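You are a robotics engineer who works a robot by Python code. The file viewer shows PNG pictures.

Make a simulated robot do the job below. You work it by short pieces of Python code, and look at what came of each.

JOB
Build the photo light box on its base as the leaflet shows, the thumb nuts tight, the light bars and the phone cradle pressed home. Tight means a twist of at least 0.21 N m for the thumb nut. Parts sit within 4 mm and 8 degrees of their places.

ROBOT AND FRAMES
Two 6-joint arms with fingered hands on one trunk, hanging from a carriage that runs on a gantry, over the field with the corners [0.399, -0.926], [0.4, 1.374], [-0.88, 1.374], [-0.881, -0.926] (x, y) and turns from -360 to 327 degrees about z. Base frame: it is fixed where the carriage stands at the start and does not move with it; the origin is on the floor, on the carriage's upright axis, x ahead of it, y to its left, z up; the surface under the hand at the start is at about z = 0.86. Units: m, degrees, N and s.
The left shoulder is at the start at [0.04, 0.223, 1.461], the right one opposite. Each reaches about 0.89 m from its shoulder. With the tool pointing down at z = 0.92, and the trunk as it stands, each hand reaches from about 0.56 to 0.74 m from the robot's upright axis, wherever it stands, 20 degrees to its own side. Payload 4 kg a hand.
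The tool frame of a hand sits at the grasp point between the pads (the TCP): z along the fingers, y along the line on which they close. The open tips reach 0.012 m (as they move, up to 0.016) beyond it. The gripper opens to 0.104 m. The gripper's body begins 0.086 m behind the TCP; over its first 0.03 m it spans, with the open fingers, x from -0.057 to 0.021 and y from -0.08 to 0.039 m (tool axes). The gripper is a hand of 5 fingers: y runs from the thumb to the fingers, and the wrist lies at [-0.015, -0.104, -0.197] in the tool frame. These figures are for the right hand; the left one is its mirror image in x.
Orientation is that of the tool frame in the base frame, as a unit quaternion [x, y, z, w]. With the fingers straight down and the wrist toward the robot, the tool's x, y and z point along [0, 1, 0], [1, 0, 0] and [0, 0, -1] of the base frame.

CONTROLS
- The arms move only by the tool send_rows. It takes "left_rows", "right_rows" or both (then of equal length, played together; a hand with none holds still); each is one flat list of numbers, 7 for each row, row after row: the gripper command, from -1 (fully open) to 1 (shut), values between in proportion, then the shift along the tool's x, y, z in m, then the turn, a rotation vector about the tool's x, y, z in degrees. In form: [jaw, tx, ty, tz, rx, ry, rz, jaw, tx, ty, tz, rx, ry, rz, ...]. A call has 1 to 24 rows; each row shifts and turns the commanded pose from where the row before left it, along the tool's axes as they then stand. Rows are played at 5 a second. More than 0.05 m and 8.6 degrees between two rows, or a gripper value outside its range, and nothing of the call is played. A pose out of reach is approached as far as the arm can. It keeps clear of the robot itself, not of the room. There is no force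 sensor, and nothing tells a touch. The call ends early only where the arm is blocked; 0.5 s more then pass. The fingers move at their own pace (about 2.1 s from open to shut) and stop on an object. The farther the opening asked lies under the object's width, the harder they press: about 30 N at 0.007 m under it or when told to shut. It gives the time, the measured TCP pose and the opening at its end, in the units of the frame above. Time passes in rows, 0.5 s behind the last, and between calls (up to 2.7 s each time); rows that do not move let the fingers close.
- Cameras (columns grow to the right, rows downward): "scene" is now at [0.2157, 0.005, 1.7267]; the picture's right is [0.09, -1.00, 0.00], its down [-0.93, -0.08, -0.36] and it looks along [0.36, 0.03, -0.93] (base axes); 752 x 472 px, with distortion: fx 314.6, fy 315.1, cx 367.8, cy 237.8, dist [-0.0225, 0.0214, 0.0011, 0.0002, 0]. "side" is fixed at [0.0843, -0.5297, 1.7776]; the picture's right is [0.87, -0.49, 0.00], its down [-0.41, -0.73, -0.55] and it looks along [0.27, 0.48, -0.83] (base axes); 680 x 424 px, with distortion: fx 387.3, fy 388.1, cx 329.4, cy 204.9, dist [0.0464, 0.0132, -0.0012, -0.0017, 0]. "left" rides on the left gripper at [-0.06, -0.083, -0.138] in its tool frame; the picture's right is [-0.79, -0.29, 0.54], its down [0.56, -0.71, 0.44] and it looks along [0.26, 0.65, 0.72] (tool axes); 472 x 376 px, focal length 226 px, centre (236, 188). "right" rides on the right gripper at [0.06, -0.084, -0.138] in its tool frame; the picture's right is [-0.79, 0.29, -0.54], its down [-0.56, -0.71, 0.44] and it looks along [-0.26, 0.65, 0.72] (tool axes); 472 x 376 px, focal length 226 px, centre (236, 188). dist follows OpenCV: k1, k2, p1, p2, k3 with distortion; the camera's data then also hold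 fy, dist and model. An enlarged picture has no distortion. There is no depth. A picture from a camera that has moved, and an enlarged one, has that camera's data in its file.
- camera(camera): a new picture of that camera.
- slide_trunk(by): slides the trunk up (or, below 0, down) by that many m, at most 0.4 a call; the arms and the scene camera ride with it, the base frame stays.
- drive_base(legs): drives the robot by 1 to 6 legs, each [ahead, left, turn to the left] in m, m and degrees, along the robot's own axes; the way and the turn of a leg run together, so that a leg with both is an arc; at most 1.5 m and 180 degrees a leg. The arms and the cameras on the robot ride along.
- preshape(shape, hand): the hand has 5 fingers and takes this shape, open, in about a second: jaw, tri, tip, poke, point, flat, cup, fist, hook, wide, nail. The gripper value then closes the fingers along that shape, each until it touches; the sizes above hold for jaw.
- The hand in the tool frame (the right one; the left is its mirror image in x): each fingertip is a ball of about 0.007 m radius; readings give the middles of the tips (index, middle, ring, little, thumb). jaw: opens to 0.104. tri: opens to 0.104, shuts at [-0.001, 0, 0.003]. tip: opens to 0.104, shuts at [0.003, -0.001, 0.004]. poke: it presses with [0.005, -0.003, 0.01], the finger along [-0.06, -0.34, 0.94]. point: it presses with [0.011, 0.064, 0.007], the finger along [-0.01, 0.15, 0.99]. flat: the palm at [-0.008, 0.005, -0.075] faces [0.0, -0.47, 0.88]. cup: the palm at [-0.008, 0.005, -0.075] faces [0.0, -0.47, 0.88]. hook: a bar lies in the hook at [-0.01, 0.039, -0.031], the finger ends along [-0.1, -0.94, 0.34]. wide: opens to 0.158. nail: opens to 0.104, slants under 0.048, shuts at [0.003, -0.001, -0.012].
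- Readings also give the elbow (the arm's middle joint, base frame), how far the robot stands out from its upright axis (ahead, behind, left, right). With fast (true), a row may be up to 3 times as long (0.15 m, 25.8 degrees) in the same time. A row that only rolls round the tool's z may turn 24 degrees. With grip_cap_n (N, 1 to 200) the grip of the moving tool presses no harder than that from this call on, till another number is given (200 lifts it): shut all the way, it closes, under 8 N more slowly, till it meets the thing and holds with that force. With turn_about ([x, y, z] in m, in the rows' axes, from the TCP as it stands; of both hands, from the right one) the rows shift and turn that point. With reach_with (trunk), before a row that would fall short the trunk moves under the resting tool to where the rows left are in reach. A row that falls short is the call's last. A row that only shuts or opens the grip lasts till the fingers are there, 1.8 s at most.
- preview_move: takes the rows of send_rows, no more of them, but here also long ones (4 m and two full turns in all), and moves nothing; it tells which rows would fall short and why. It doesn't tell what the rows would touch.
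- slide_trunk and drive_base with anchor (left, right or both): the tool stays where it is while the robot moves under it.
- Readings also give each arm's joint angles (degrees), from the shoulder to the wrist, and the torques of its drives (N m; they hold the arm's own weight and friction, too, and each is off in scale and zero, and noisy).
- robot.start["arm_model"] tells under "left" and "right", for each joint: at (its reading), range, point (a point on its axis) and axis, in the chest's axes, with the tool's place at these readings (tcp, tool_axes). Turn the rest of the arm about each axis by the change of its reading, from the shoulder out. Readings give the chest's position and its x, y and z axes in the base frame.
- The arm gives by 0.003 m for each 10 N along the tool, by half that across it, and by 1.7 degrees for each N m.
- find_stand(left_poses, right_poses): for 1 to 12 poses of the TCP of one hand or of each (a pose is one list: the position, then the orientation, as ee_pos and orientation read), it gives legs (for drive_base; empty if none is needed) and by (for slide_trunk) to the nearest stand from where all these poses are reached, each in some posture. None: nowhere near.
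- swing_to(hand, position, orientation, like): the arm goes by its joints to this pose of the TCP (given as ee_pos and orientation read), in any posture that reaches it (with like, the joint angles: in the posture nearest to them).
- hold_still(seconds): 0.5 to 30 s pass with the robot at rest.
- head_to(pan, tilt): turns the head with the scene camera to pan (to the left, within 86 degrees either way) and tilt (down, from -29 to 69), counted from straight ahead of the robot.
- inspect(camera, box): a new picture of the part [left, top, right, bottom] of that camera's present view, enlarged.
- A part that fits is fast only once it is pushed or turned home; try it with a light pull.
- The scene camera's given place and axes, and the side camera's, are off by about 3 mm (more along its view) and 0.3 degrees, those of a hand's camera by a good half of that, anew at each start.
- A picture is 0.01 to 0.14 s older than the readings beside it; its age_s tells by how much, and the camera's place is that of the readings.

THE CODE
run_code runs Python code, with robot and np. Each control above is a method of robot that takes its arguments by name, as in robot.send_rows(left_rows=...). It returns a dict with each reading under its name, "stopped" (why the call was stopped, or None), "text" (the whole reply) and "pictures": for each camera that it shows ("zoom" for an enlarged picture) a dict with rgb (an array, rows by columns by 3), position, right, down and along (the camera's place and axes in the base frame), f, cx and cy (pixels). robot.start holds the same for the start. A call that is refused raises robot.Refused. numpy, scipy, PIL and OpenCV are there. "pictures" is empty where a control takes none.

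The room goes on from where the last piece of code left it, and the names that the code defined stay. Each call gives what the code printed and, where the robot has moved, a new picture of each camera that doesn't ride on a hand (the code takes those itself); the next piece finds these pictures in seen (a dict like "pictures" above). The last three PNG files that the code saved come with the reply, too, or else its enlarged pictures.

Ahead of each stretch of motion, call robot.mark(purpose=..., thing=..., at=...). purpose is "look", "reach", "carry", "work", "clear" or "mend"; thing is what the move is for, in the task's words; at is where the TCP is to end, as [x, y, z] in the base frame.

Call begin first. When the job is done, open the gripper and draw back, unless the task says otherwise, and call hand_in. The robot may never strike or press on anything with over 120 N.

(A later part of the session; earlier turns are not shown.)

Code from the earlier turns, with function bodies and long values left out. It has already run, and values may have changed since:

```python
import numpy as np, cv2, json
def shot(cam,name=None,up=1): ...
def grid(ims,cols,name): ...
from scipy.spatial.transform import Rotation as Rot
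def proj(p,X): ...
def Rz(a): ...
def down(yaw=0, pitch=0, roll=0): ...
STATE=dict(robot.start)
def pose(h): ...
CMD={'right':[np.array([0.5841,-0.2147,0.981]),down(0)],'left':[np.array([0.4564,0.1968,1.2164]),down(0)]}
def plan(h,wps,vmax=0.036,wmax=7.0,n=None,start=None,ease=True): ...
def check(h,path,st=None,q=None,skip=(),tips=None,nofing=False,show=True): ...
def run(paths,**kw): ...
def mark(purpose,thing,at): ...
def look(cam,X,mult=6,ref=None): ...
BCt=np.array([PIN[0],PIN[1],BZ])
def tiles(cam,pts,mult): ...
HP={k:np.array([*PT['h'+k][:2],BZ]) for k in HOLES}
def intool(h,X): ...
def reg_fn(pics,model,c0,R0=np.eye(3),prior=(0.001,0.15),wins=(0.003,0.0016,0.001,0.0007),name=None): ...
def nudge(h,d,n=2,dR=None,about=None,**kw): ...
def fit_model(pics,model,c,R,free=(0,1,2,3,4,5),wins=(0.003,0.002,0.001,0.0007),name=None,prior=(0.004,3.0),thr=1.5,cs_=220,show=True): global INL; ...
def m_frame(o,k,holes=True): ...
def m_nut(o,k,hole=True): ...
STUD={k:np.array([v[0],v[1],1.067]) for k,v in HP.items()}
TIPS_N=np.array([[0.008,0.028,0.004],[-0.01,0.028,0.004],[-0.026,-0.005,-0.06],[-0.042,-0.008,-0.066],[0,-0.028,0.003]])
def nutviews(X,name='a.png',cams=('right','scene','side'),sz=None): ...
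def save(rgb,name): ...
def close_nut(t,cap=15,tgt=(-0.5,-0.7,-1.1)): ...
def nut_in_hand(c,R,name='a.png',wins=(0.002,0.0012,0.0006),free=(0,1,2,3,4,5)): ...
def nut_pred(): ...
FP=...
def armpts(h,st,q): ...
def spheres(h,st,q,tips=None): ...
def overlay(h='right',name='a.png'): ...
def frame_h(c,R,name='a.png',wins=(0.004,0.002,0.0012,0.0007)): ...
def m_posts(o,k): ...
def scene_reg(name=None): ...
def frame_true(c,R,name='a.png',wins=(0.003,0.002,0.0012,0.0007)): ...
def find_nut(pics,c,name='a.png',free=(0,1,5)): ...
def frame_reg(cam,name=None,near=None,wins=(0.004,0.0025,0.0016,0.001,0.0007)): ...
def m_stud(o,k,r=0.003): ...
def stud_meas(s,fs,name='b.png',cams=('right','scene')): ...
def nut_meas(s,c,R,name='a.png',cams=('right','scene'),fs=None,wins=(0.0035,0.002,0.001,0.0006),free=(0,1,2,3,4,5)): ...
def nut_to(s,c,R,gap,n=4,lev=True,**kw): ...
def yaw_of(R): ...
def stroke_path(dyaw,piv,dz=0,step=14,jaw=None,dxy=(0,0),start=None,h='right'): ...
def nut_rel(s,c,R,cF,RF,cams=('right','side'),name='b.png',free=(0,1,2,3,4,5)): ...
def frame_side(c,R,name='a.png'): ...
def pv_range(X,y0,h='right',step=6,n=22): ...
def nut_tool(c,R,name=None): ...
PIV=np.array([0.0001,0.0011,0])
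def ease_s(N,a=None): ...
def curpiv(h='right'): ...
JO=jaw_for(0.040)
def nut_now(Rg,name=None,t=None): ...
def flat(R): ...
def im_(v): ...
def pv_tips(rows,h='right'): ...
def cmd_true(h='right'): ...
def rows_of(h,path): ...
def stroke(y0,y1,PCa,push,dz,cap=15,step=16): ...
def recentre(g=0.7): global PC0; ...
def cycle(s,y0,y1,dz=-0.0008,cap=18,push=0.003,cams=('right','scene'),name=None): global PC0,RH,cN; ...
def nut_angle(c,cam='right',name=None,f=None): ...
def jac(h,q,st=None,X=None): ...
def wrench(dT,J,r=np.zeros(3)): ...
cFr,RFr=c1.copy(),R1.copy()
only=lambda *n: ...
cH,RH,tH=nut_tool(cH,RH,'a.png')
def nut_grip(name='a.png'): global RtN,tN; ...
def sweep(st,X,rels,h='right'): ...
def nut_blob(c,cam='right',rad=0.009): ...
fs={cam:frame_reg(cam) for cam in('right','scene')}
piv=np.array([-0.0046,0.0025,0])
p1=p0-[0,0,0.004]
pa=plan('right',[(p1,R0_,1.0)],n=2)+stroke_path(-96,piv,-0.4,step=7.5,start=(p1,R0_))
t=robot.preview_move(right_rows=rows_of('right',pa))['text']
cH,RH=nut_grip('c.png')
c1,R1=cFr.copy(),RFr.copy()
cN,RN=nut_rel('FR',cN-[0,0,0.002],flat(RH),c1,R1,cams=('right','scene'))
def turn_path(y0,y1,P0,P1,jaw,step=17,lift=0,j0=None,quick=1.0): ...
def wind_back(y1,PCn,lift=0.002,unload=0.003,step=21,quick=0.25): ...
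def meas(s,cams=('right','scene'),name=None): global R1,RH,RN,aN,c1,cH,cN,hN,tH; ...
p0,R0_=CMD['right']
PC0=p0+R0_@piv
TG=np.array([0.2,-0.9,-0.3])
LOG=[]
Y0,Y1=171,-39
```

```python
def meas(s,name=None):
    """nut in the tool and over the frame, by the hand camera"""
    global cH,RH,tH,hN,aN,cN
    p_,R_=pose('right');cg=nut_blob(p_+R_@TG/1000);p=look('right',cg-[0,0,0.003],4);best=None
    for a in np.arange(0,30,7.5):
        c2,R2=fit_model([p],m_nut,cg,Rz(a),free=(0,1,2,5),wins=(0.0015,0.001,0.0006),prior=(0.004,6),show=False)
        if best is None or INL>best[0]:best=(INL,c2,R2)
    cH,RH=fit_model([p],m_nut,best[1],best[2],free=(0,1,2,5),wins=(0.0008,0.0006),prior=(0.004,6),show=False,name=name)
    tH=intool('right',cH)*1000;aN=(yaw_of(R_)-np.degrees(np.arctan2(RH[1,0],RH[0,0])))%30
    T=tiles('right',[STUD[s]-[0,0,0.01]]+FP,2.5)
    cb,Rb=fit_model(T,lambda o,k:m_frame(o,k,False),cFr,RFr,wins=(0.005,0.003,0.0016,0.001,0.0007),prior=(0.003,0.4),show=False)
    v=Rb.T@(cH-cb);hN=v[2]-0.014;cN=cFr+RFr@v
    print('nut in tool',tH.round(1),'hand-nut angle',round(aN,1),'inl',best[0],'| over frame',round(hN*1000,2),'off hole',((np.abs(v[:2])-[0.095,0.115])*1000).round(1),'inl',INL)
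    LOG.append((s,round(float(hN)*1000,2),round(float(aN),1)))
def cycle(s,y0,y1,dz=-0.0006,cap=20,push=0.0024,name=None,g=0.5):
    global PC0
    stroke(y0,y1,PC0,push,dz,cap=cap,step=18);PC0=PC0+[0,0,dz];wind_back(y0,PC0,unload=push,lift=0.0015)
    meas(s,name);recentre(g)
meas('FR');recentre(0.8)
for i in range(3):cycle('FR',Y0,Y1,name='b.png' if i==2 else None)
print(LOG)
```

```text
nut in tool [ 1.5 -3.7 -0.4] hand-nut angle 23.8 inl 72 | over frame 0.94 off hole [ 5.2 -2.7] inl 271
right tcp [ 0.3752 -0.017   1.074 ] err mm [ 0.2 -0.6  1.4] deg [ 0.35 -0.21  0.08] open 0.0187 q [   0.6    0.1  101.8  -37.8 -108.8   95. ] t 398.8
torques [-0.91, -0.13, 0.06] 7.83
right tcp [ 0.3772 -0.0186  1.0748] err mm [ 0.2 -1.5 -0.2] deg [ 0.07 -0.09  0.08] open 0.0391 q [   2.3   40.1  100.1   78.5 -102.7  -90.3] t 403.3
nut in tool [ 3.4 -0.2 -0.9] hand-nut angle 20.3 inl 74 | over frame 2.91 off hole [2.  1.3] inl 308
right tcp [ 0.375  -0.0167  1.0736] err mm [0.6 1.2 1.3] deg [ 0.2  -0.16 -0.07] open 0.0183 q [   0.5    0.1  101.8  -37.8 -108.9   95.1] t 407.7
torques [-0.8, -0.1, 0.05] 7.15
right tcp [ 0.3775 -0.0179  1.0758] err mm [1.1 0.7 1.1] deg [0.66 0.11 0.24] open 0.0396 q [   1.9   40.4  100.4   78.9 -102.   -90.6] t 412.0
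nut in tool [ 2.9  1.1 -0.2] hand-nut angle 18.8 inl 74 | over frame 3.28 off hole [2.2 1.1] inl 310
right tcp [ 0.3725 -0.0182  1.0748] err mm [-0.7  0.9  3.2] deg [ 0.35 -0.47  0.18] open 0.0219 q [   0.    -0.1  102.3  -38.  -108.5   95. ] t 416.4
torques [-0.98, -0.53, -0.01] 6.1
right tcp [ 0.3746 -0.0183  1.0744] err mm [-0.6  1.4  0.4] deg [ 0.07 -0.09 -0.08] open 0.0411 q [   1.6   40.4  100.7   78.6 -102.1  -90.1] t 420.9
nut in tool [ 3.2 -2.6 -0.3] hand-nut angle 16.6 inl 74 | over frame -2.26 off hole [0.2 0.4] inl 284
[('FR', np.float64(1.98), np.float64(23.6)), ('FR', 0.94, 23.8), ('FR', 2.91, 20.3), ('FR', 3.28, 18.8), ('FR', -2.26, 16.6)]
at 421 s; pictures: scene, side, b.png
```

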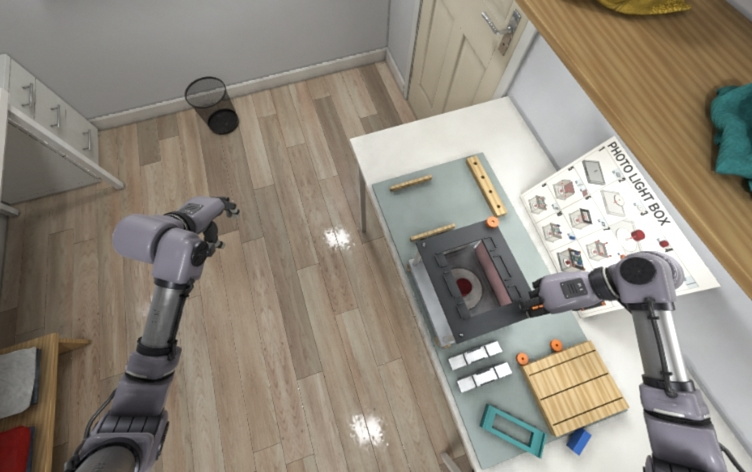

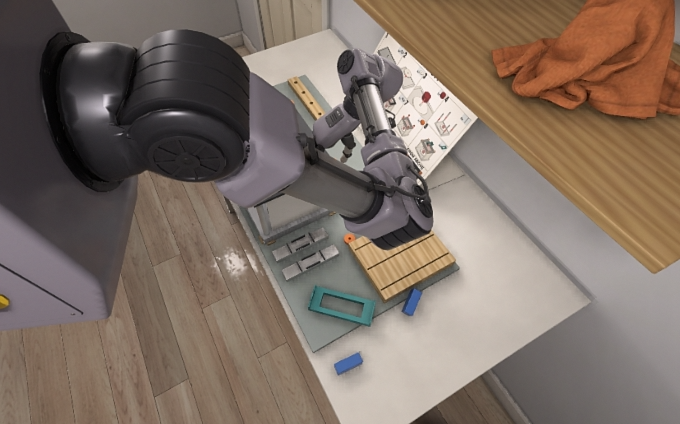

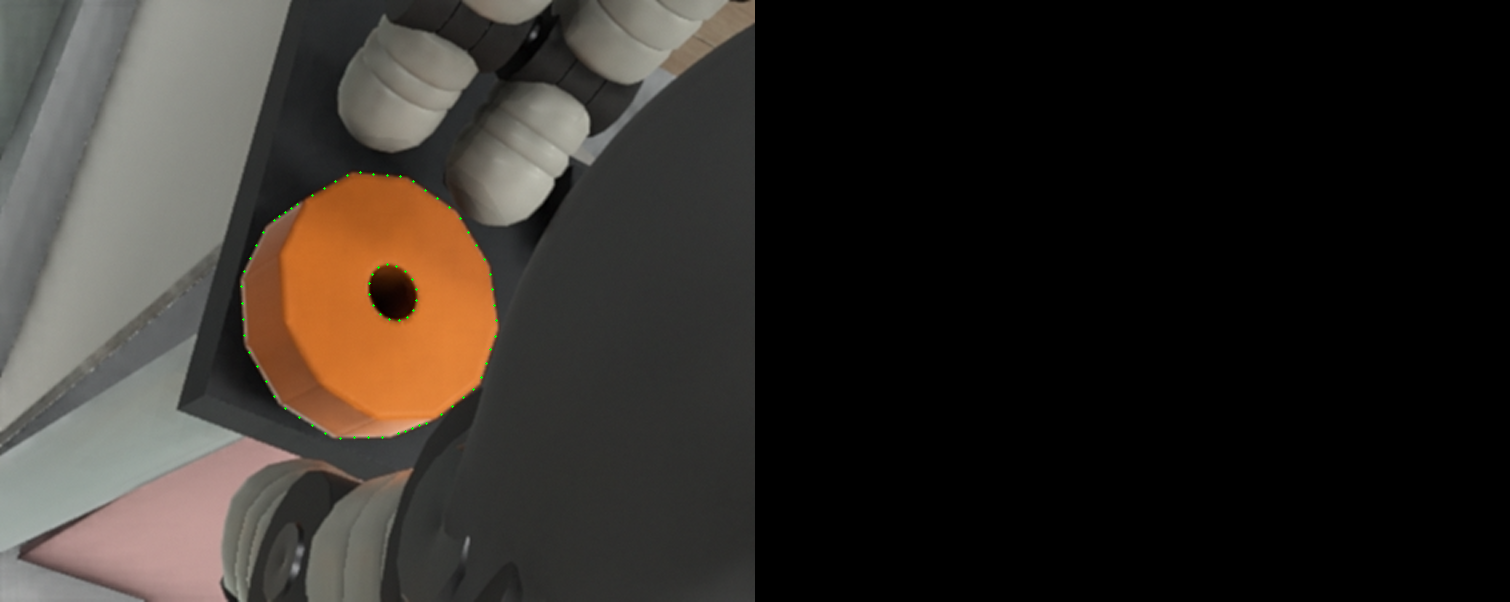

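```python
a=cv2.resize(shot('right')['rgb'],None,fx=2,fy=2,interpolation=cv2.INTER_CUBIC);b=cv2.resize(shot('left')['rgb'],None,fx=2,fy=2,interpolation=cv2.INTER_CUBIC)
grid([a,b],2,'a.png')
T=tiles('right',[STUD['FR']-[0,0,0.01]]+FP,2.5);print(FP,len(T))
cb,Rb=fit_model(T,lambda o,k:m_frame(o,k,False),cFr,RFr,wins=(0.005,0.003,0.0016,0.001,0.0007),prior=(0.003,0.4),name='b.png')
```

```text
[array([0.367 , 0.2093, 1.057 ]), array([ 0.367 , -0.0107,  1.057 ]), array([0.187 , 0.2093, 1.057 ]), array([ 0.187 , -0.0107,  1.057 ]), array([0.337 , 0.0993, 1.057 ]), array([0.217 , 0.0993, 1.057 ]), array([0.277 , 0.1893, 1.057 ]), array([0.277 , 0.0093, 1.057 ])] 6
fit [0.2815 0.0936 1.0626] rot [-0.3   0.15 -0.05] ['46/378', '35/378', '15/378', '61/378', '48/378', '81/378']
at 421 s; pictures: a.png, b.png
```

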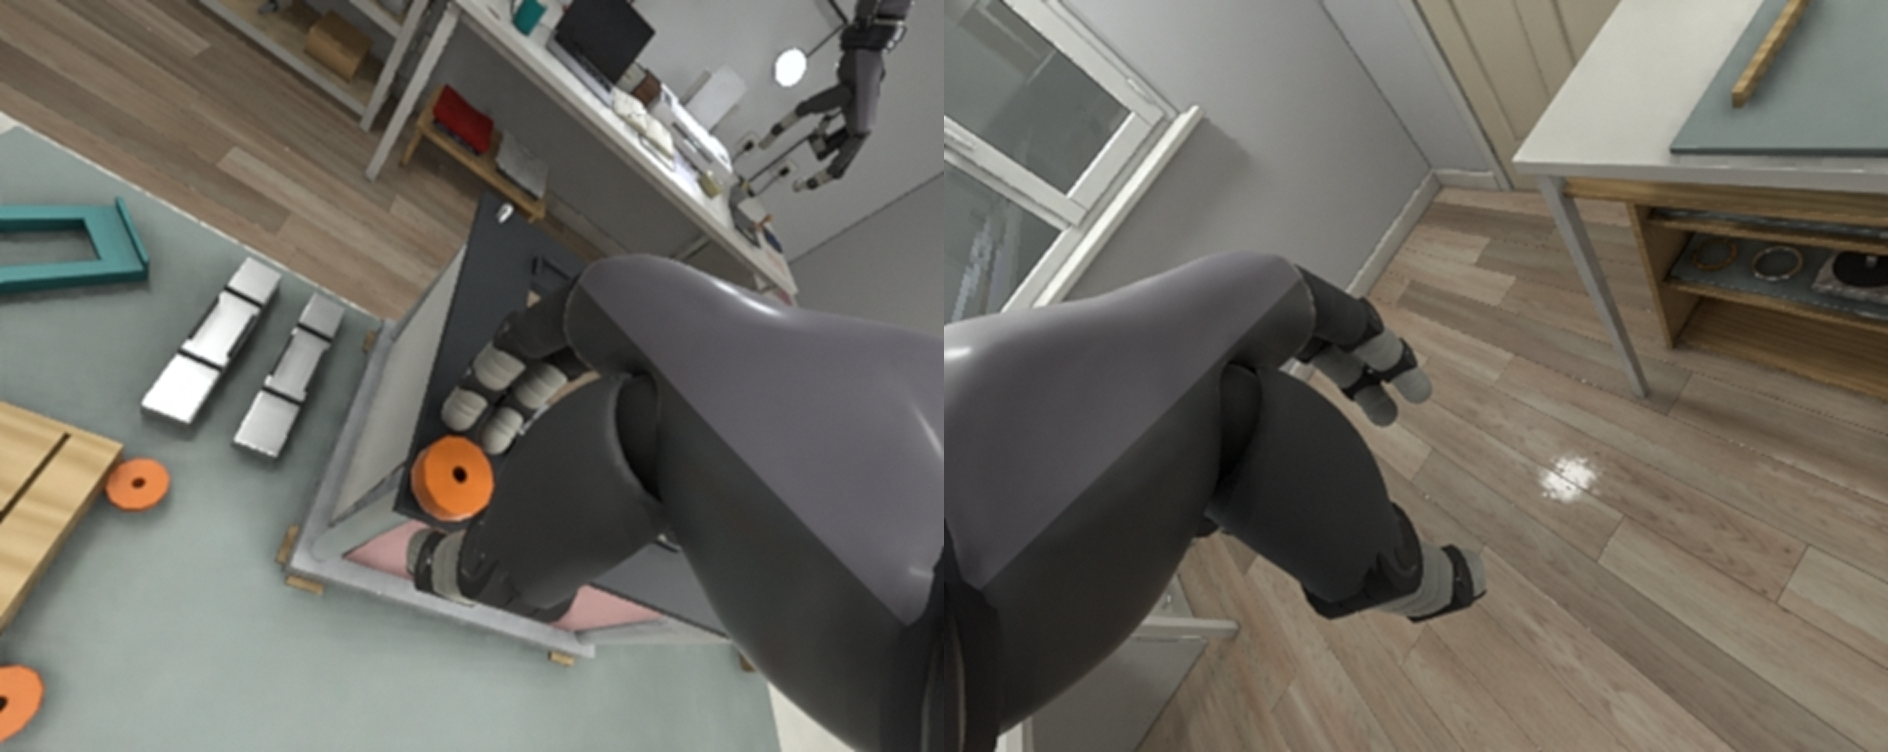

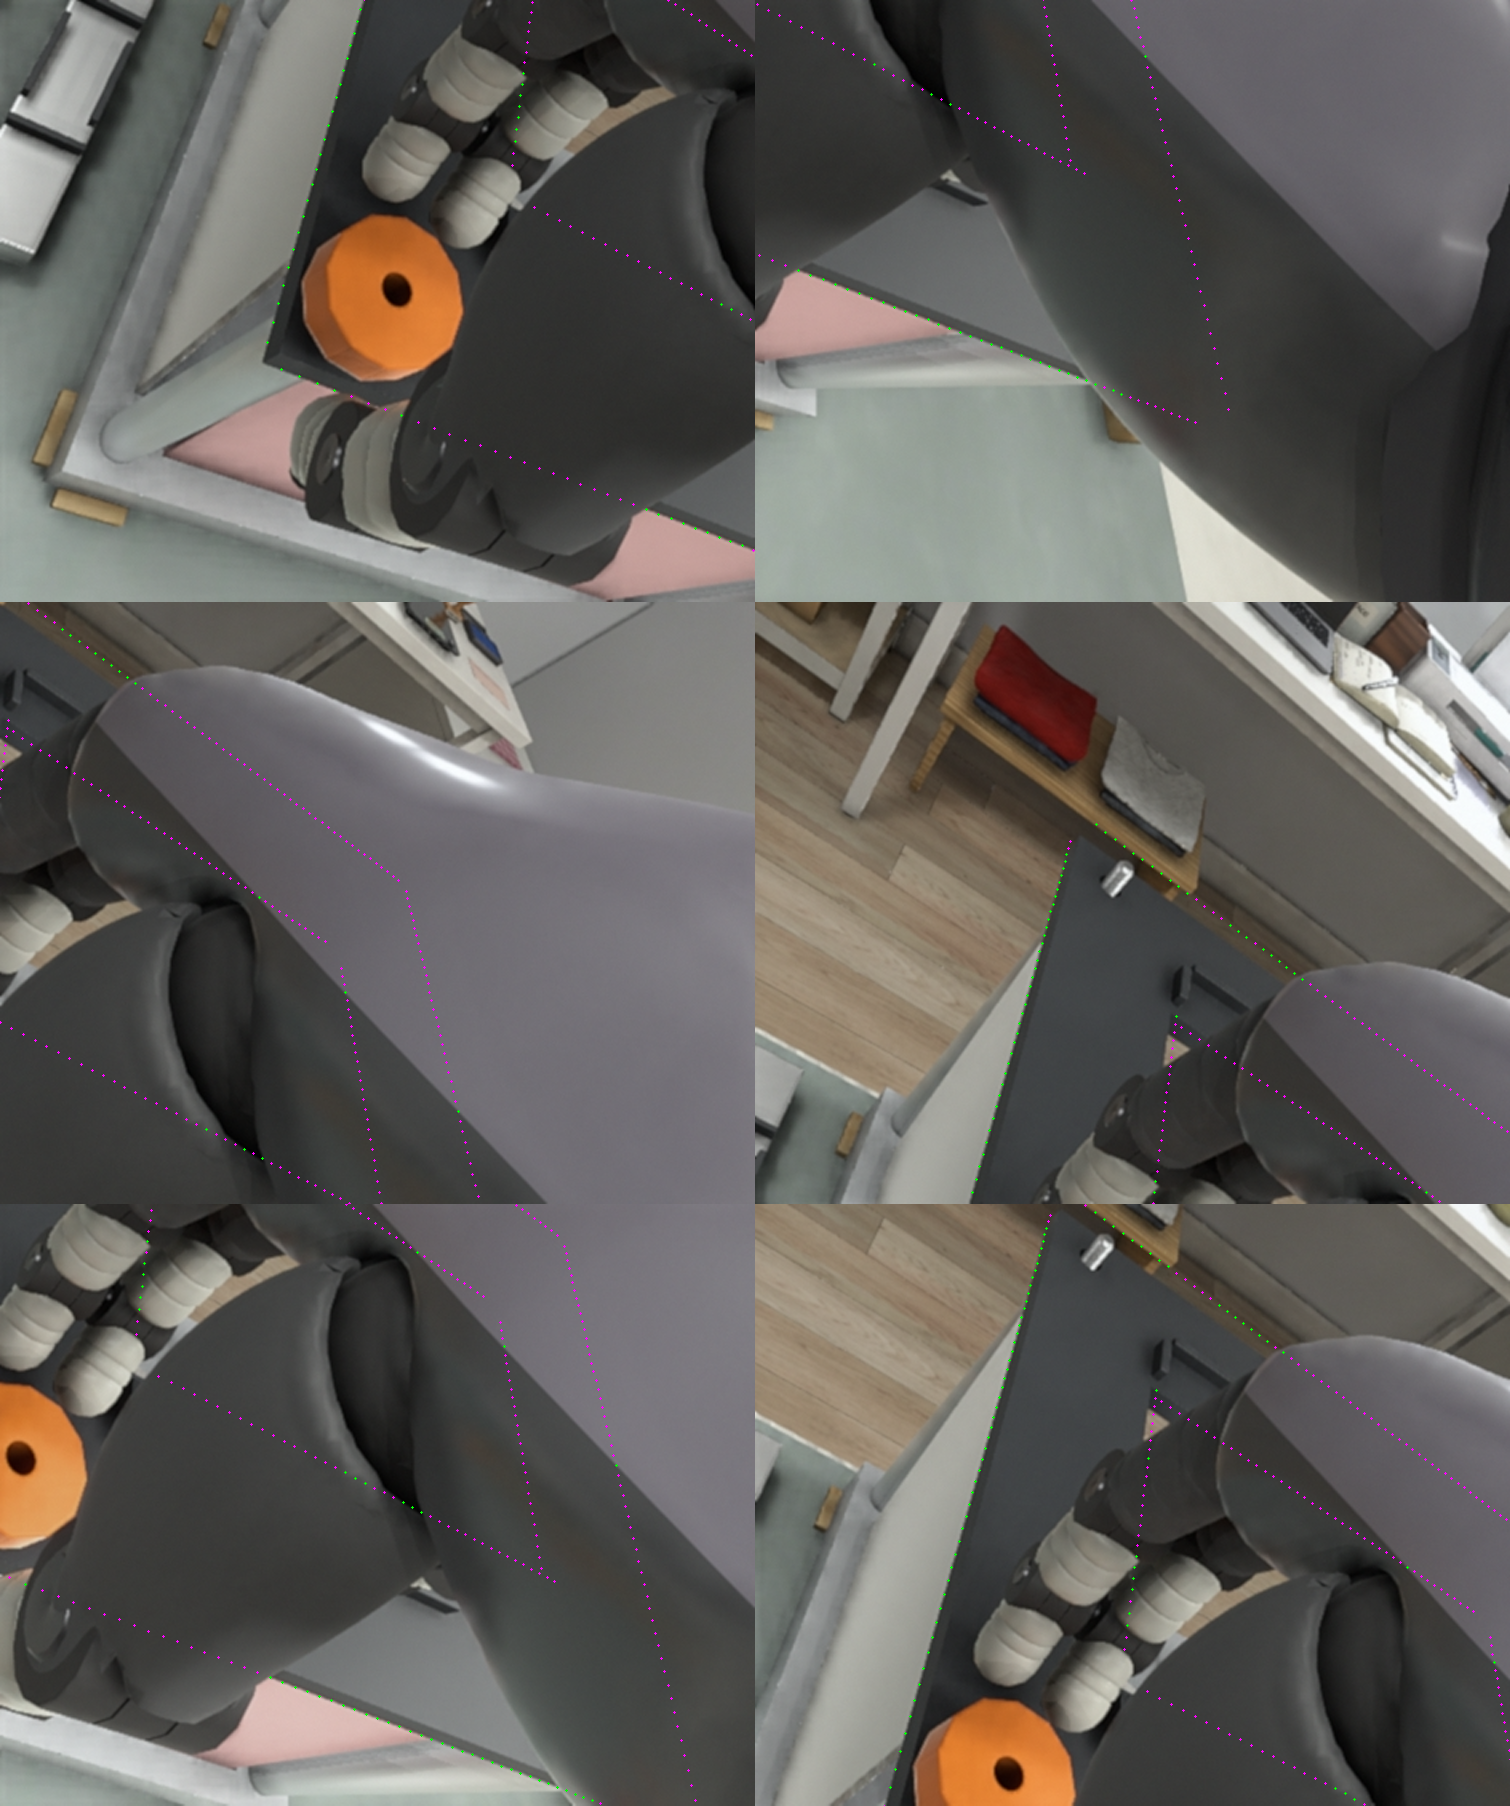

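```python
HMASK=np.array([[200,255],[215,200],[232,165],[262,150],[285,128],[320,122],[400,145],[472,160],[472,376],[405,376],[365,335],[330,270],[295,292],[290,312],[240,312],[200,292]],np.float32)
def frame_hand(cF,RF,name=None,wins=(0.0022,0.0014,0.001,0.0007),near=None):
    full=shot('right');pts=([] if near is None else [near])+FP
    T=tiles('right',pts,2.5)
    def mdl(o,k):
        Pm,Tm=m_frame(o,k,False)[:2];uv=proj(full,cF+Pm@RF.T)
        ok=np.array([cv2.pointPolygonTest(HMASK,(float(u),float(v)),True)<-2 for u,v in uv]);ok&=np.linalg.norm(uv-proj(full,cH)[0],axis=1)>24
        return Pm[ok],Tm[ok]
    return fit_model(T,mdl,cF,RF,wins=wins,prior=(0.003,0.25),name=name,show=False)
def frame_scene(c,R):
    T=tiles('scene',FP,6);c,R=fit_model(T,lambda o,k:m_frame(o,k,False),c,R,free=(0,1,2,5),wins=(0.004,0.0025,0.0016,0.001,0.0007),prior=(0.002,1),show=False)
    return c-[0.0004,-0.001,-0.0013],R
cS,RS=frame_scene(cFr,RFr);print(cS,yaw_of(RS)-90)
hole=np.array([0.095,-0.115,0])
for dz in(-0.0015,0,0.0015):
    c0=cH-[0,0,0.017+dz]-RS@hole
    cb,Rb=frame_hand(c0,RS,name='b.png' if dz==0 else None,near=STUD['FR']-[0,0,0.01]);v=Rb.T@(cH-cb);print(((v-hole-[0,0,0.014])*1000).round(2),INL,np.degrees(Rot.from_matrix(Rb@RS.T).as_rotvec()).round(2))
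```

```text
[0.2762 0.0979 1.0571] -0.17515010732611813
[ 2.68 -2.9   4.6 ] 218 [-0.11 -0.02  0.07]
[ 2.67 -2.92  4.68] 215 [-0.09 -0.    0.07]
[-2.4  -2.03  2.28] 178 [-0.1   0.11  0.11]
at 421 s; pictures: b.png
```

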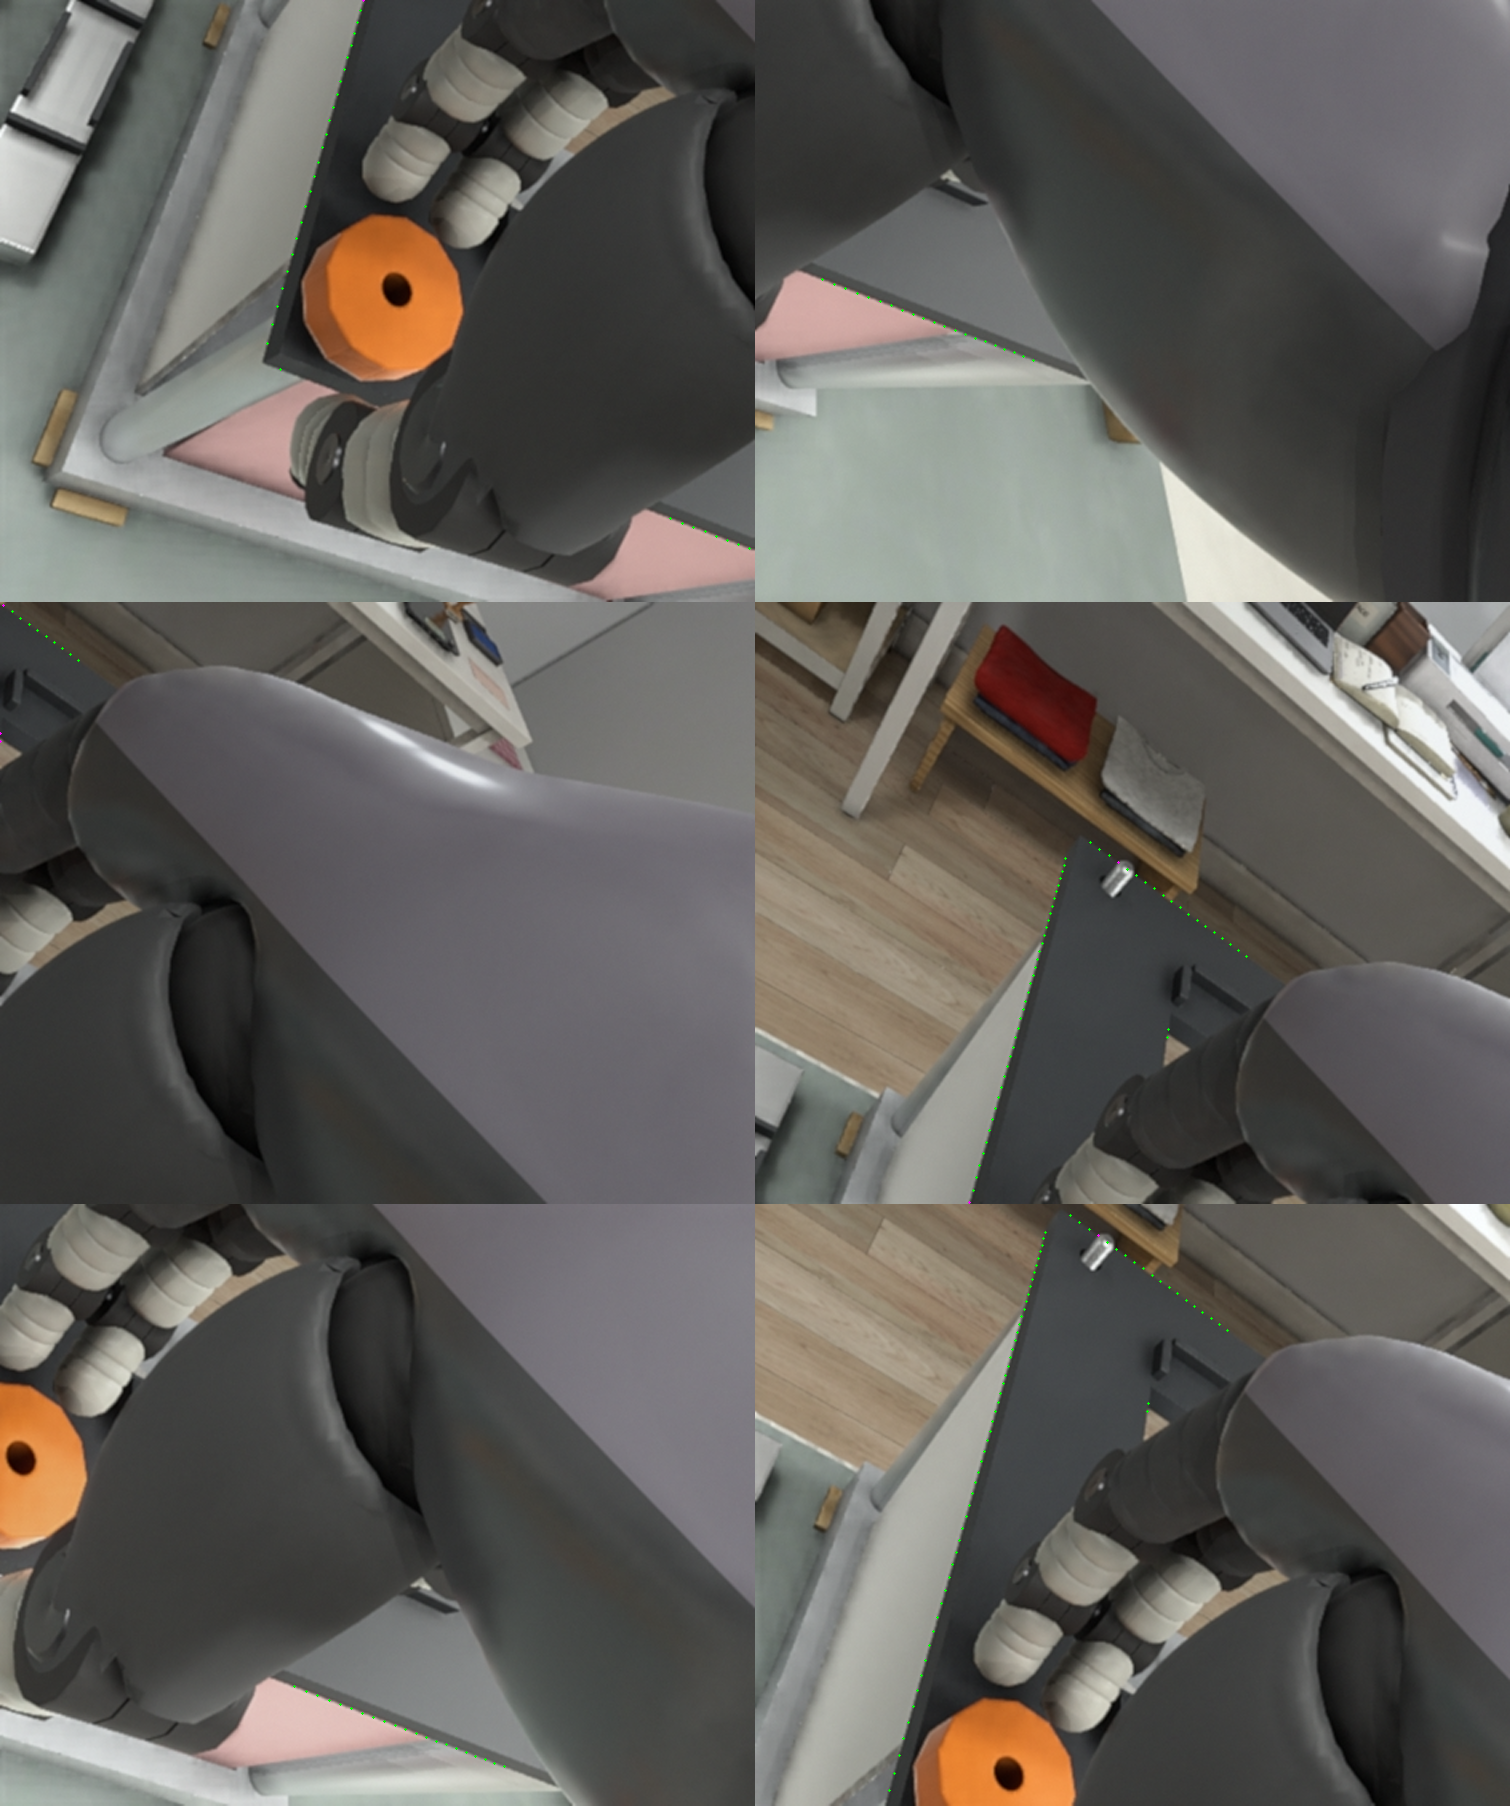

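```python
def meas2(s,name='b.png',cams=('right','scene')):
    global cN,RN,hN,cS,RS
    cS,RS=frame_scene(cFr,RFr)
    p_,R_=pose('right');cg=nut_blob(p_+R_@TG/1000);cH,RH=nut_angle(cg)
    hole=np.r_[np.sign(HP[s][:2]-BCt[:2])*[0.095,0.115],0]
    pics=[];g=[]
    for cam in cams:
        T=tiles(cam,[STUD[s]-[0,0,0.01]]+FP,2.5 if cam in('left','right') else 6)
        f=reg_fn(T,lambda o,k:m_frame(o,k,False),cS,RS,wins=(0.004,0.0025,0.0016,0.001,0.0007),prior=(0.0015,0.12 if cam=='right' else 0.03))
        p=look(cam,cH-[0,0,0.003],4 if cam=='right' else 6);pics.append(f(p))
        if cam=='right':c0=cH+pics[-1]['position']-p['position']
    cN,RN=fit_model(pics,m_nut,c0,flat(RH),wins=(0.002,0.0012,0.0006),prior=(0.003,3),name=name)
    b=cN-RN[:,2]*0.014;hN=b[2]-cS[2]
    print('OVER FRAME',round(hN*1000,2),'off hole',((RS.T@(b-cS)-hole)[:2]*1000).round(1),'off HP',((b-HP[s])[:2]*1000).round(1),'frame',((cS-BCt)[:2]*1000).round(1),round(yaw_of(RS)-90,2))
def wind_on(y1,PCn):
    y0=yaw_of(CMD['right'][1])
    while y0>y1:y0-=360
    pa=turn_path(y0,y1,curpiv(),PCn,JO,step=21);mark('work','thumb nut',pa[-1][0]);return run({'right':pa})
stroke(Y0,Y1,PC0,0.003,-0.0006,cap=20,step=18);PC0=PC0+[0,0,-0.0006]
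wind_back(55,PC0+[0,0,0.0015],unload=0.003,lift=0)
meas2('FR')
```

```text
right tcp [ 0.3734 -0.021   1.0719] err mm [-0.4 -0.3  1.5] deg [ 0.61 -0.22  0.18] open 0.0225 q [  -0.2    0.2  102.4  -37.5 -108.4   95.5] t 425.0
torques [-1.24, -1.13, -0.16] 4.28
right tcp [ 0.3729 -0.022   1.0758] err mm [-1.3  0.2  0.9] deg [-0.18 -0.18 -0.17] open 0.0404 q [-26.   27.8 124.3   6.8 -62.4  30.6] t 427.8
nut angle mod 30: 5.9 rel. to hand 18.9 in tool [ 1.3 -0.4  2.6] inl 67
  camera off by [-0.3 -2.2 -0. ] [-0.14 -0.31  0.05]
  camera off by [ 0.4 -1.  -1.1] [ 0.01 -0.07 -0.  ]
fit [ 0.3724 -0.0191  1.0734] rot [ 0.85  0.57 36.3 ] ['67/74', '74/74']
OVER FRAME 2.45 off hole [ 1.4 -1.8] off HP [ 1.2 -2.6] frame [ 0.  -0.6] -0.16
at 428 s; pictures: scene, side, b.png
```

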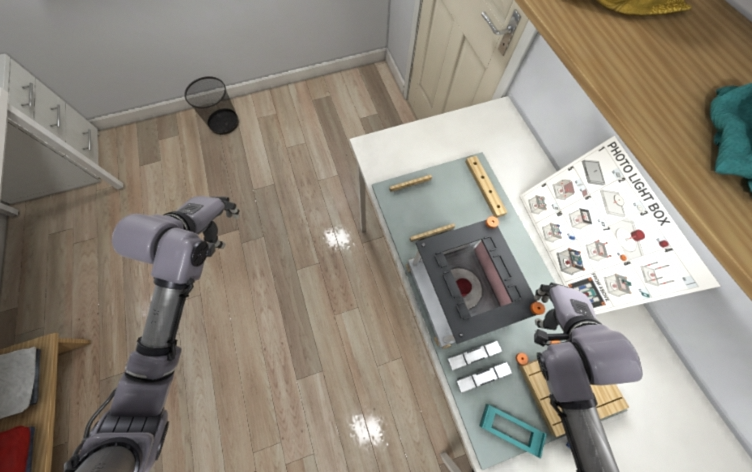

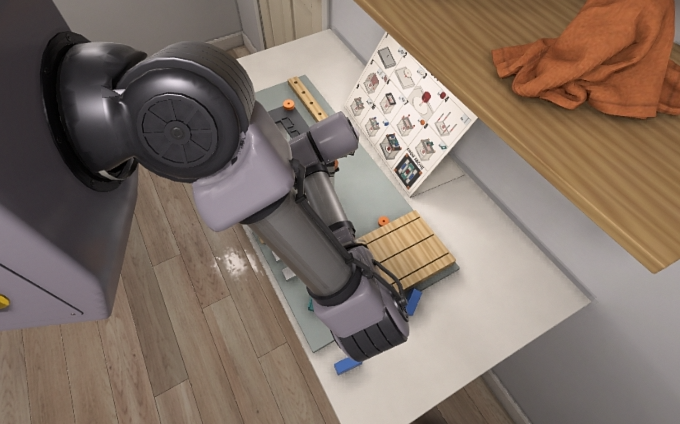

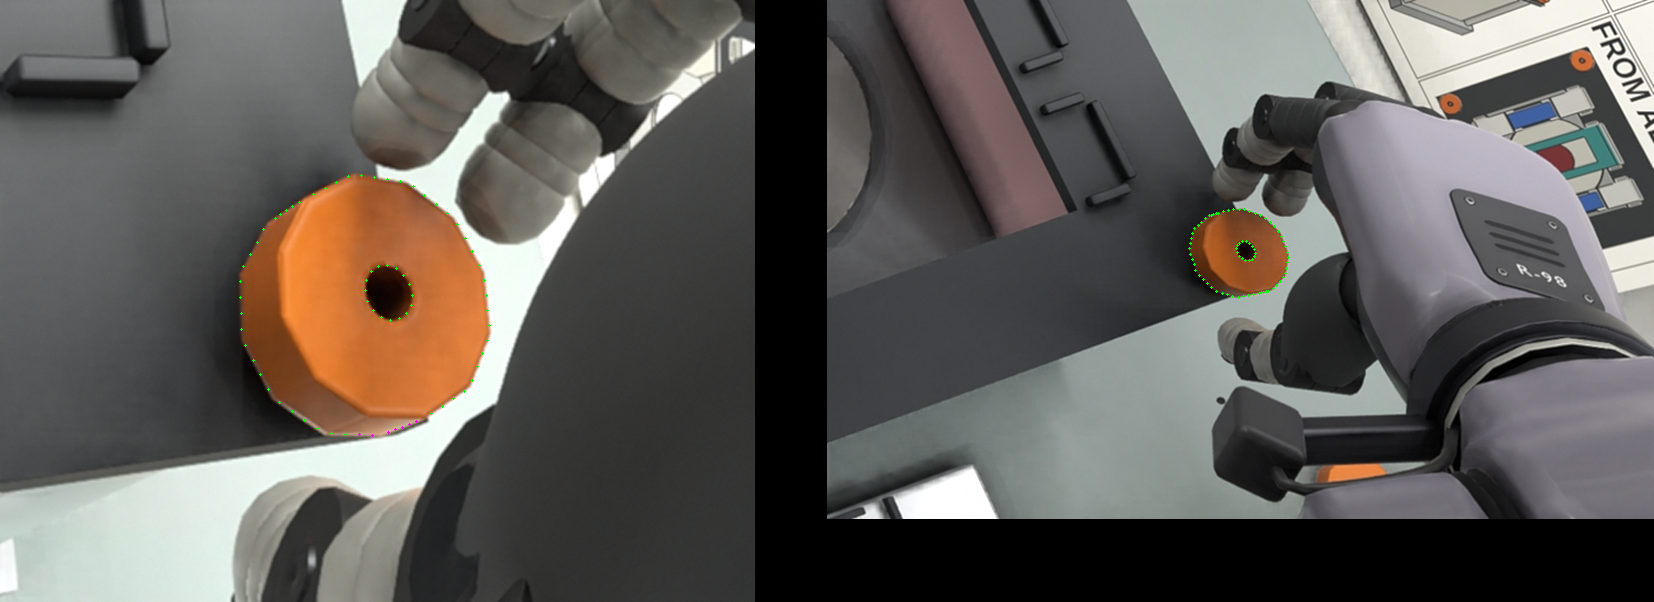

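```python
def stroke(y0,y1,PCa,push,dz,cap=15,step=18,dxy=(0,0)):
    p0,R0_=CMD['right'];p1=PCa-R0_@PIV;mv=np.linalg.norm(p1-p0)>0.0012
    if not mv:p1=p0
    pa=([(p1,R0_,JO)] if mv else [])+[(p1,R0_,1.0)]
    tp=turn_path(y0,y1,PCa,PCa+[dxy[0],dxy[1],dz],1.0,step=step)
    pa+=[(p-[0,0,push*min(1,(i+1)/1.5)],R,j) for i,(p,R,j) in enumerate(tp)]
    mark('work','thumb nut',pa[-1][0]);r=run({'right':pa},grip_cap_n=cap);print('torques',STATE['right_joint torques'][4:],STATE['right_joint torques'][0],'tips',np.array(STATE['right_fingertips'])[[0,1,4]].round(4).tolist());return r
def held_angle(name=None):
    p_,R_=pose('right');cg=nut_blob(p_+R_@TG/1000);return nut_angle(cg,name=name)
PC0=np.array([0.3755,-0.0175,PC0[2]]);print(PC0)
DXY=(-0.0025,0.001)
wind_on(Y0,PC0);cH,RH=held_angle()
stroke(Y0,Y1,PC0,0.0026,-0.0006,cap=20,dxy=DXY);PC0[2]-=0.0006;cH,RH=held_angle()
wind_back(Y0,PC0,unload=0.0026,lift=0.0015);cH,RH=held_angle()
stroke(Y0,Y1,PC0,0.002,-0.0006,cap=13,dxy=DXY);PC0[2]-=0.0006;cH,RH=held_angle('a.png')
```

```text
[ 0.3755 -0.0175  1.0734]
right tcp [ 0.376  -0.0171  1.0747] err mm [-0.6  0.5  1.3] deg [ 0.34  0.14 -0.08] open 0.0404 q [   2.1   40.2  100.2   78.7 -102.1  -90.4] t 429.8
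nut angle mod 30: 6.4 rel. to hand 14.5 in tool [ 4.  -1.5  0.9] inl 74
right tcp [ 0.3735 -0.0161  1.0725] err mm [ 1.4 -0.2  2.3] deg [-0.   -0.26  0.18] open 0.0196 q [   0.4   -0.4  101.7  -38.5 -108.6   94.9] t 434.2
torques [-0.6, 0.1, -0.02] 7.18 tips [[0.0066, 0.018, 0.0034], [-0.01, 0.014, 0.0039], [-0.0007, -0.0171, 0.0026]]
nut angle mod 30: 11.9 rel. to hand 9.3 in tool [ 3.3 -1.3  0.5] inl 61
right tcp [ 0.3759 -0.0169  1.0724] err mm [-0.7  0.7 -0.4] deg [0.17 0.15 0.08] open 0.0409 q [   2.4   39.8   99.6   78.2 -102.8  -90.7] t 438.6
nut angle mod 30: 10.8 rel. to hand 10.2 in tool [ 1.5  1.  -0.8] inl 70
right tcp [ 0.3725 -0.017   1.0712] err mm [ 0.4 -1.1  1. ] deg [ 0.15 -0.31 -0.07] open 0.0246 q [   0.6   -0.5  101.3  -38.3 -108.6   95.3] t 442.6
torques [-0.88, -0.2, 0.07] 7.34 tips [[0.0067, 0.0166, 0.0036], [-0.0107, 0.0175, 0.003], [-0.0002, -0.02, 0.0016]]
nut angle mod 30: 8.9 rel. to hand 12.0 in tool [-0.  -2.9 -1.9] inl 49
at 443 s; pictures: scene, side, a.png
```

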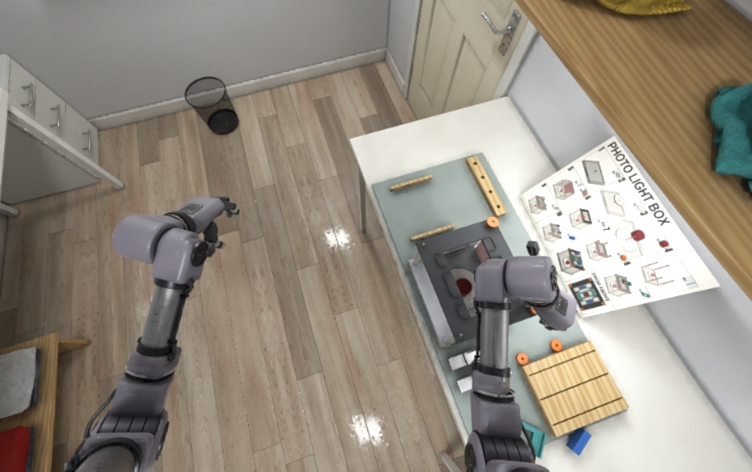

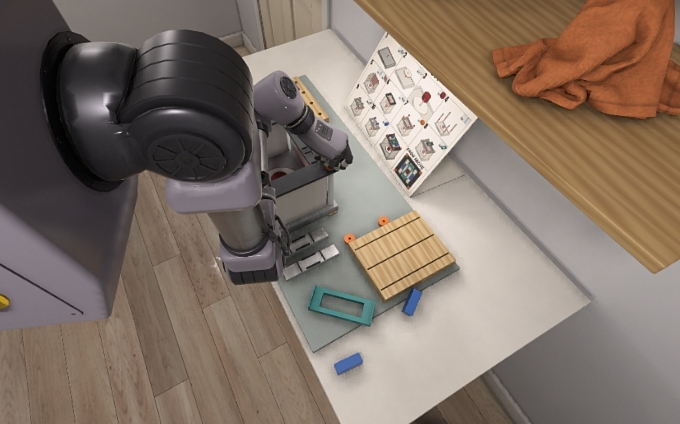

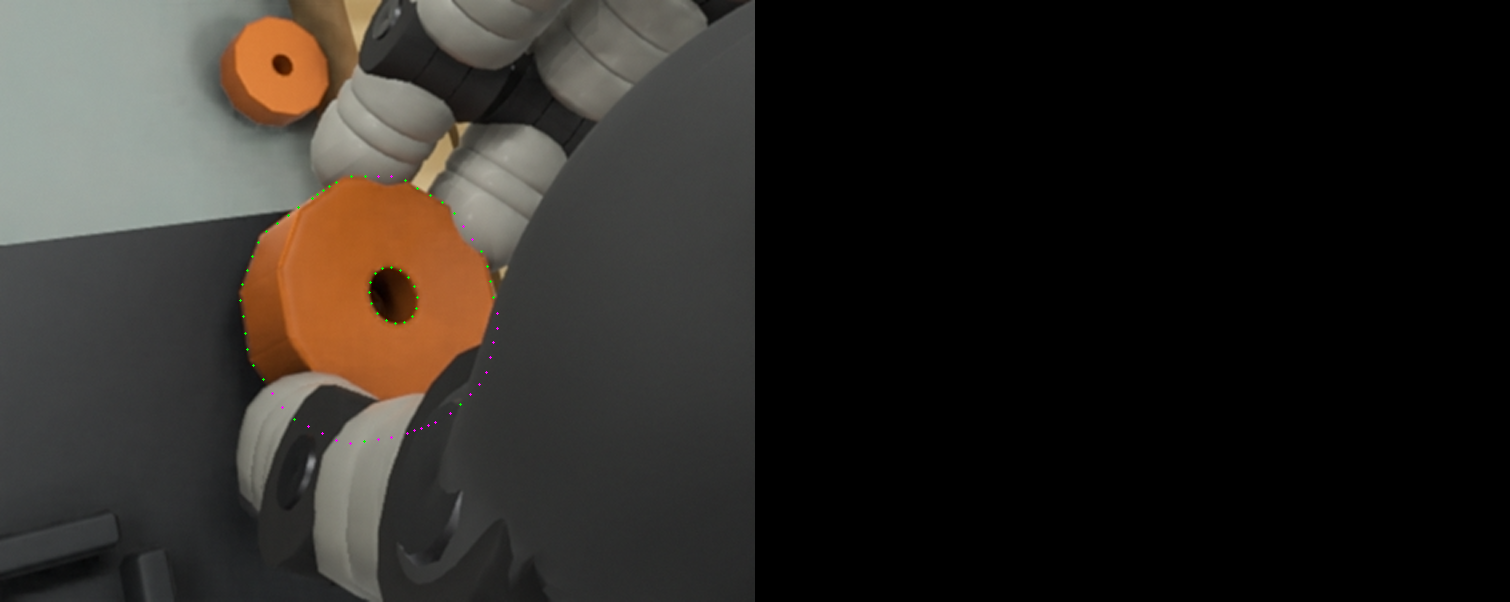

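```python
wind_back(55,PC0+[-0.002,0,0.0015],unload=0.002,lift=0)
meas2('FR')
```

```text
right tcp [ 0.3733 -0.018   1.0748] err mm [0.3 0.5 1.1] deg [-0.07 -0.22 -0.02] open 0.0414 q [-25.   26.4 124.    6.3 -63.   29.5] t 445.6
nut angle mod 30: 9.8 rel. to hand 15.2 in tool [ 3.1 -3.2  2.1] inl 74
  camera off by [-1.6 -2.2  0.6] [-0.2  -0.36 -0.2 ]
  camera off by [ 0.3 -1.  -1.1] [ 0.01 -0.07  0.  ]
fit [ 0.3704 -0.0168  1.0726] rot [-0.88  0.25  9.15] ['74/74', '64/74']
OVER FRAME 1.67 off hole [-0.9  0.6] off HP [-0.6 -0.7] frame [ 0.3 -1.2] -0.08
at 446 s; pictures: scene, side, b.png
```

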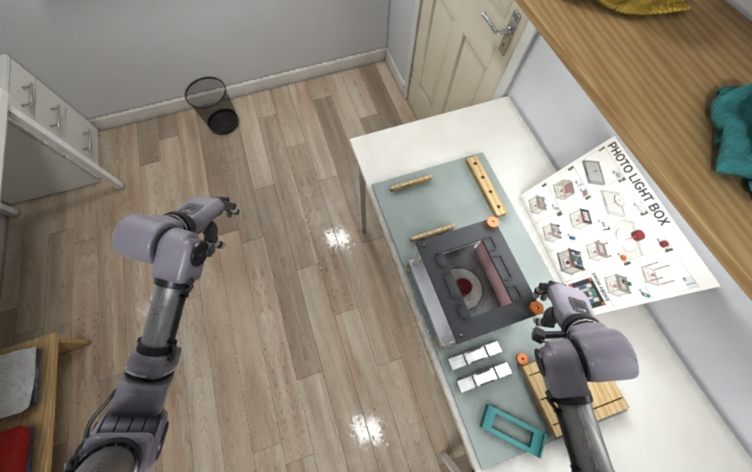

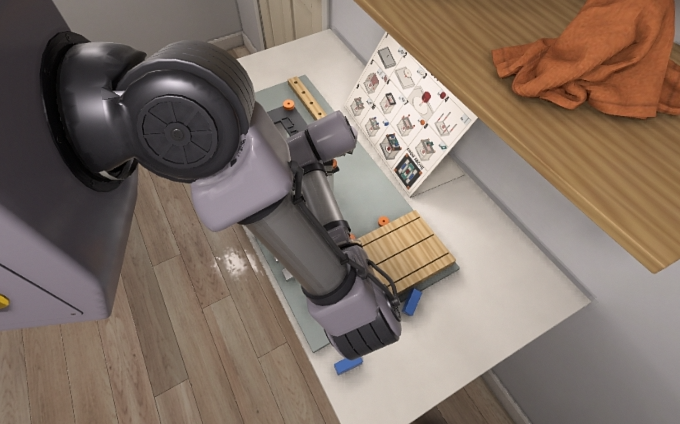

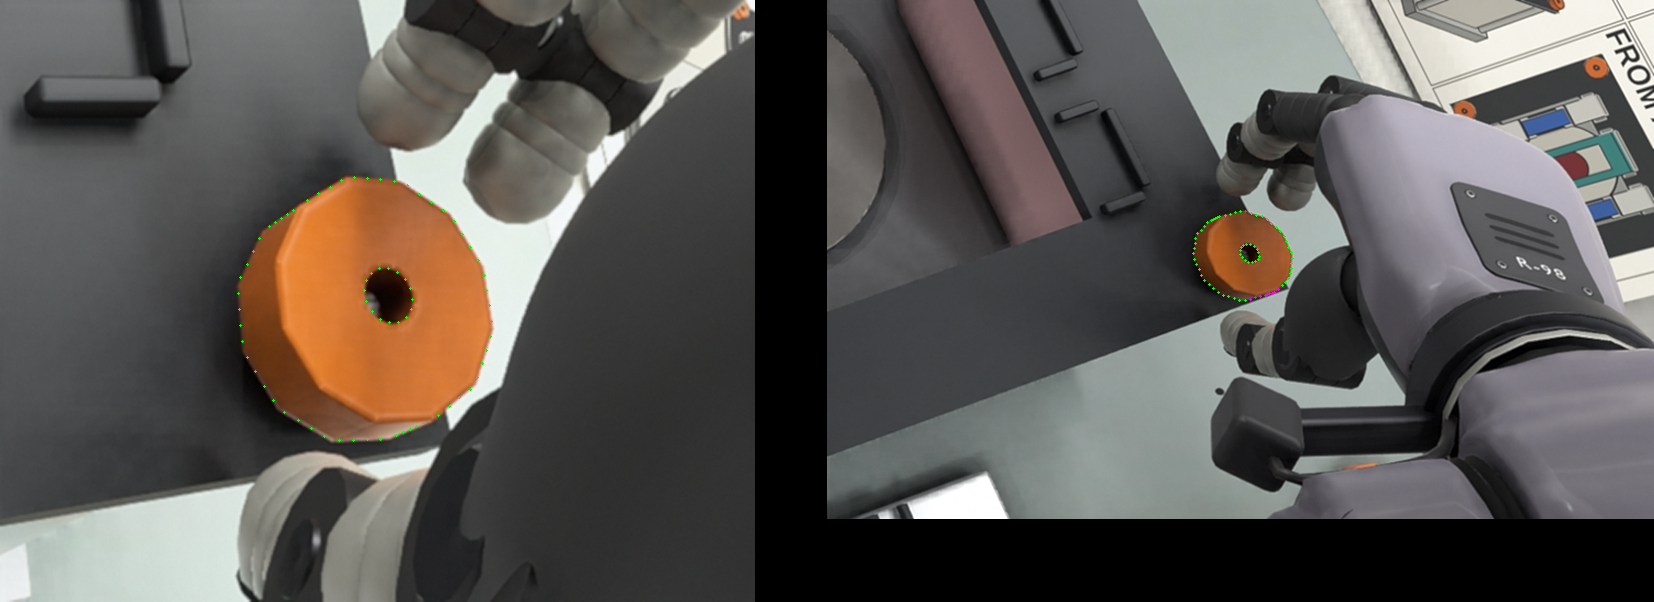

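```python
PF=lambda y,z:np.r_[np.interp(y,[-39,55,120,171],[0.3730,0.3708,0.3728,0.3755]),np.interp(y,[-39,55,171],[-0.0165,-0.0175,-0.0175]),z]
def arc_path(y0,y1,z0,z1,jaw,step=18):
    N=max(2,int(np.ceil(abs(y1-y0)/step+1.5)));out=[]
    for u in ease_s(N):
        y=y0+(y1-y0)*u;R=down(y);out.append((PF(y,z0+(z1-z0)*u)-R@PIV,R,jaw))
    return out
def relang():
    global cH,RH,tH
    cH,RH=held_angle();tH=intool('right',cH)*1000
    return (yaw_of(pose('right')[1])-np.degrees(np.arctan2(RH[1,0],RH[0,0])))%30
def feel_stroke(ys,z,cap=13,push=0.0022):
    """grip at ys[0], turn through ys; stop where the nut lags"""
    a0=relang();R0_=CMD['right'][1];p0=CMD['right'][0];pre=[(p0,R0_,1.0)]
    for ya,yb in zip(ys[:-1],ys[1:]):
        z1=z-abs(yb-ya)/360*0.001
        pa=pre+arc_path(ya,yb,z-push,z1-push,1.0,step=16);pre=[];z=z1
        mark('work','thumb nut',pa[-1][0]);run({'right':pa},grip_cap_n=cap)
        a=relang();lag=(a0-a+15)%30-15;print('  at',yb,'lag',round(lag,1),'J6',STATE['right_joint torques'][6],'thumb',STATE['right_fingertips'][4])
        if abs(lag)>6.5 or STATE['right_joint torques'][6]>0.12 or STATE['right_fingertips'][4][0]<-0.0025:return yb,z,True
        a0=a
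    return yb,z,False
ZP=PC0[2]+0.0003
mark('work','thumb nut',PF(171,ZP));run({'right':arc_path(55,171,curpiv()[2],ZP,JO,21)})
print(feel_stroke([171,101,31,-39],ZP))
```

```text
right tcp [ 0.3786 -0.0175  1.0735] err mm [2.  0.1 1. ] deg [0.42 0.21 0.08] open 0.0414 q [   2.2   40.1   99.6   78.6 -102.2  -90.9] t 447.7
nut angle mod 30: 9.5 rel. to hand 11.6 in tool [ 1.7  3.9 -0.3] inl 74
right tcp [ 0.3739 -0.019   1.0707] err mm [ 1.4 -0.4  0.6] deg [0.22 0.14 0.14] open 0.0252 q [-26.8  51.  120.   53.6 -47.4 -15.5] t 450.6
nut angle mod 30: 1.6 rel. to hand 9.6 in tool [ 0.3 -0.9 -2.3] inl 51
  at 101 lag 2.1 J6 0.15 thumb [-0.0002, -0.019, 0.0019]
(101, np.float64(1.0723392781152834), True)
at 451 s; pictures: scene, side, 2731_zoom.png, 2734_zoom.png, 2736_zoom.png
```

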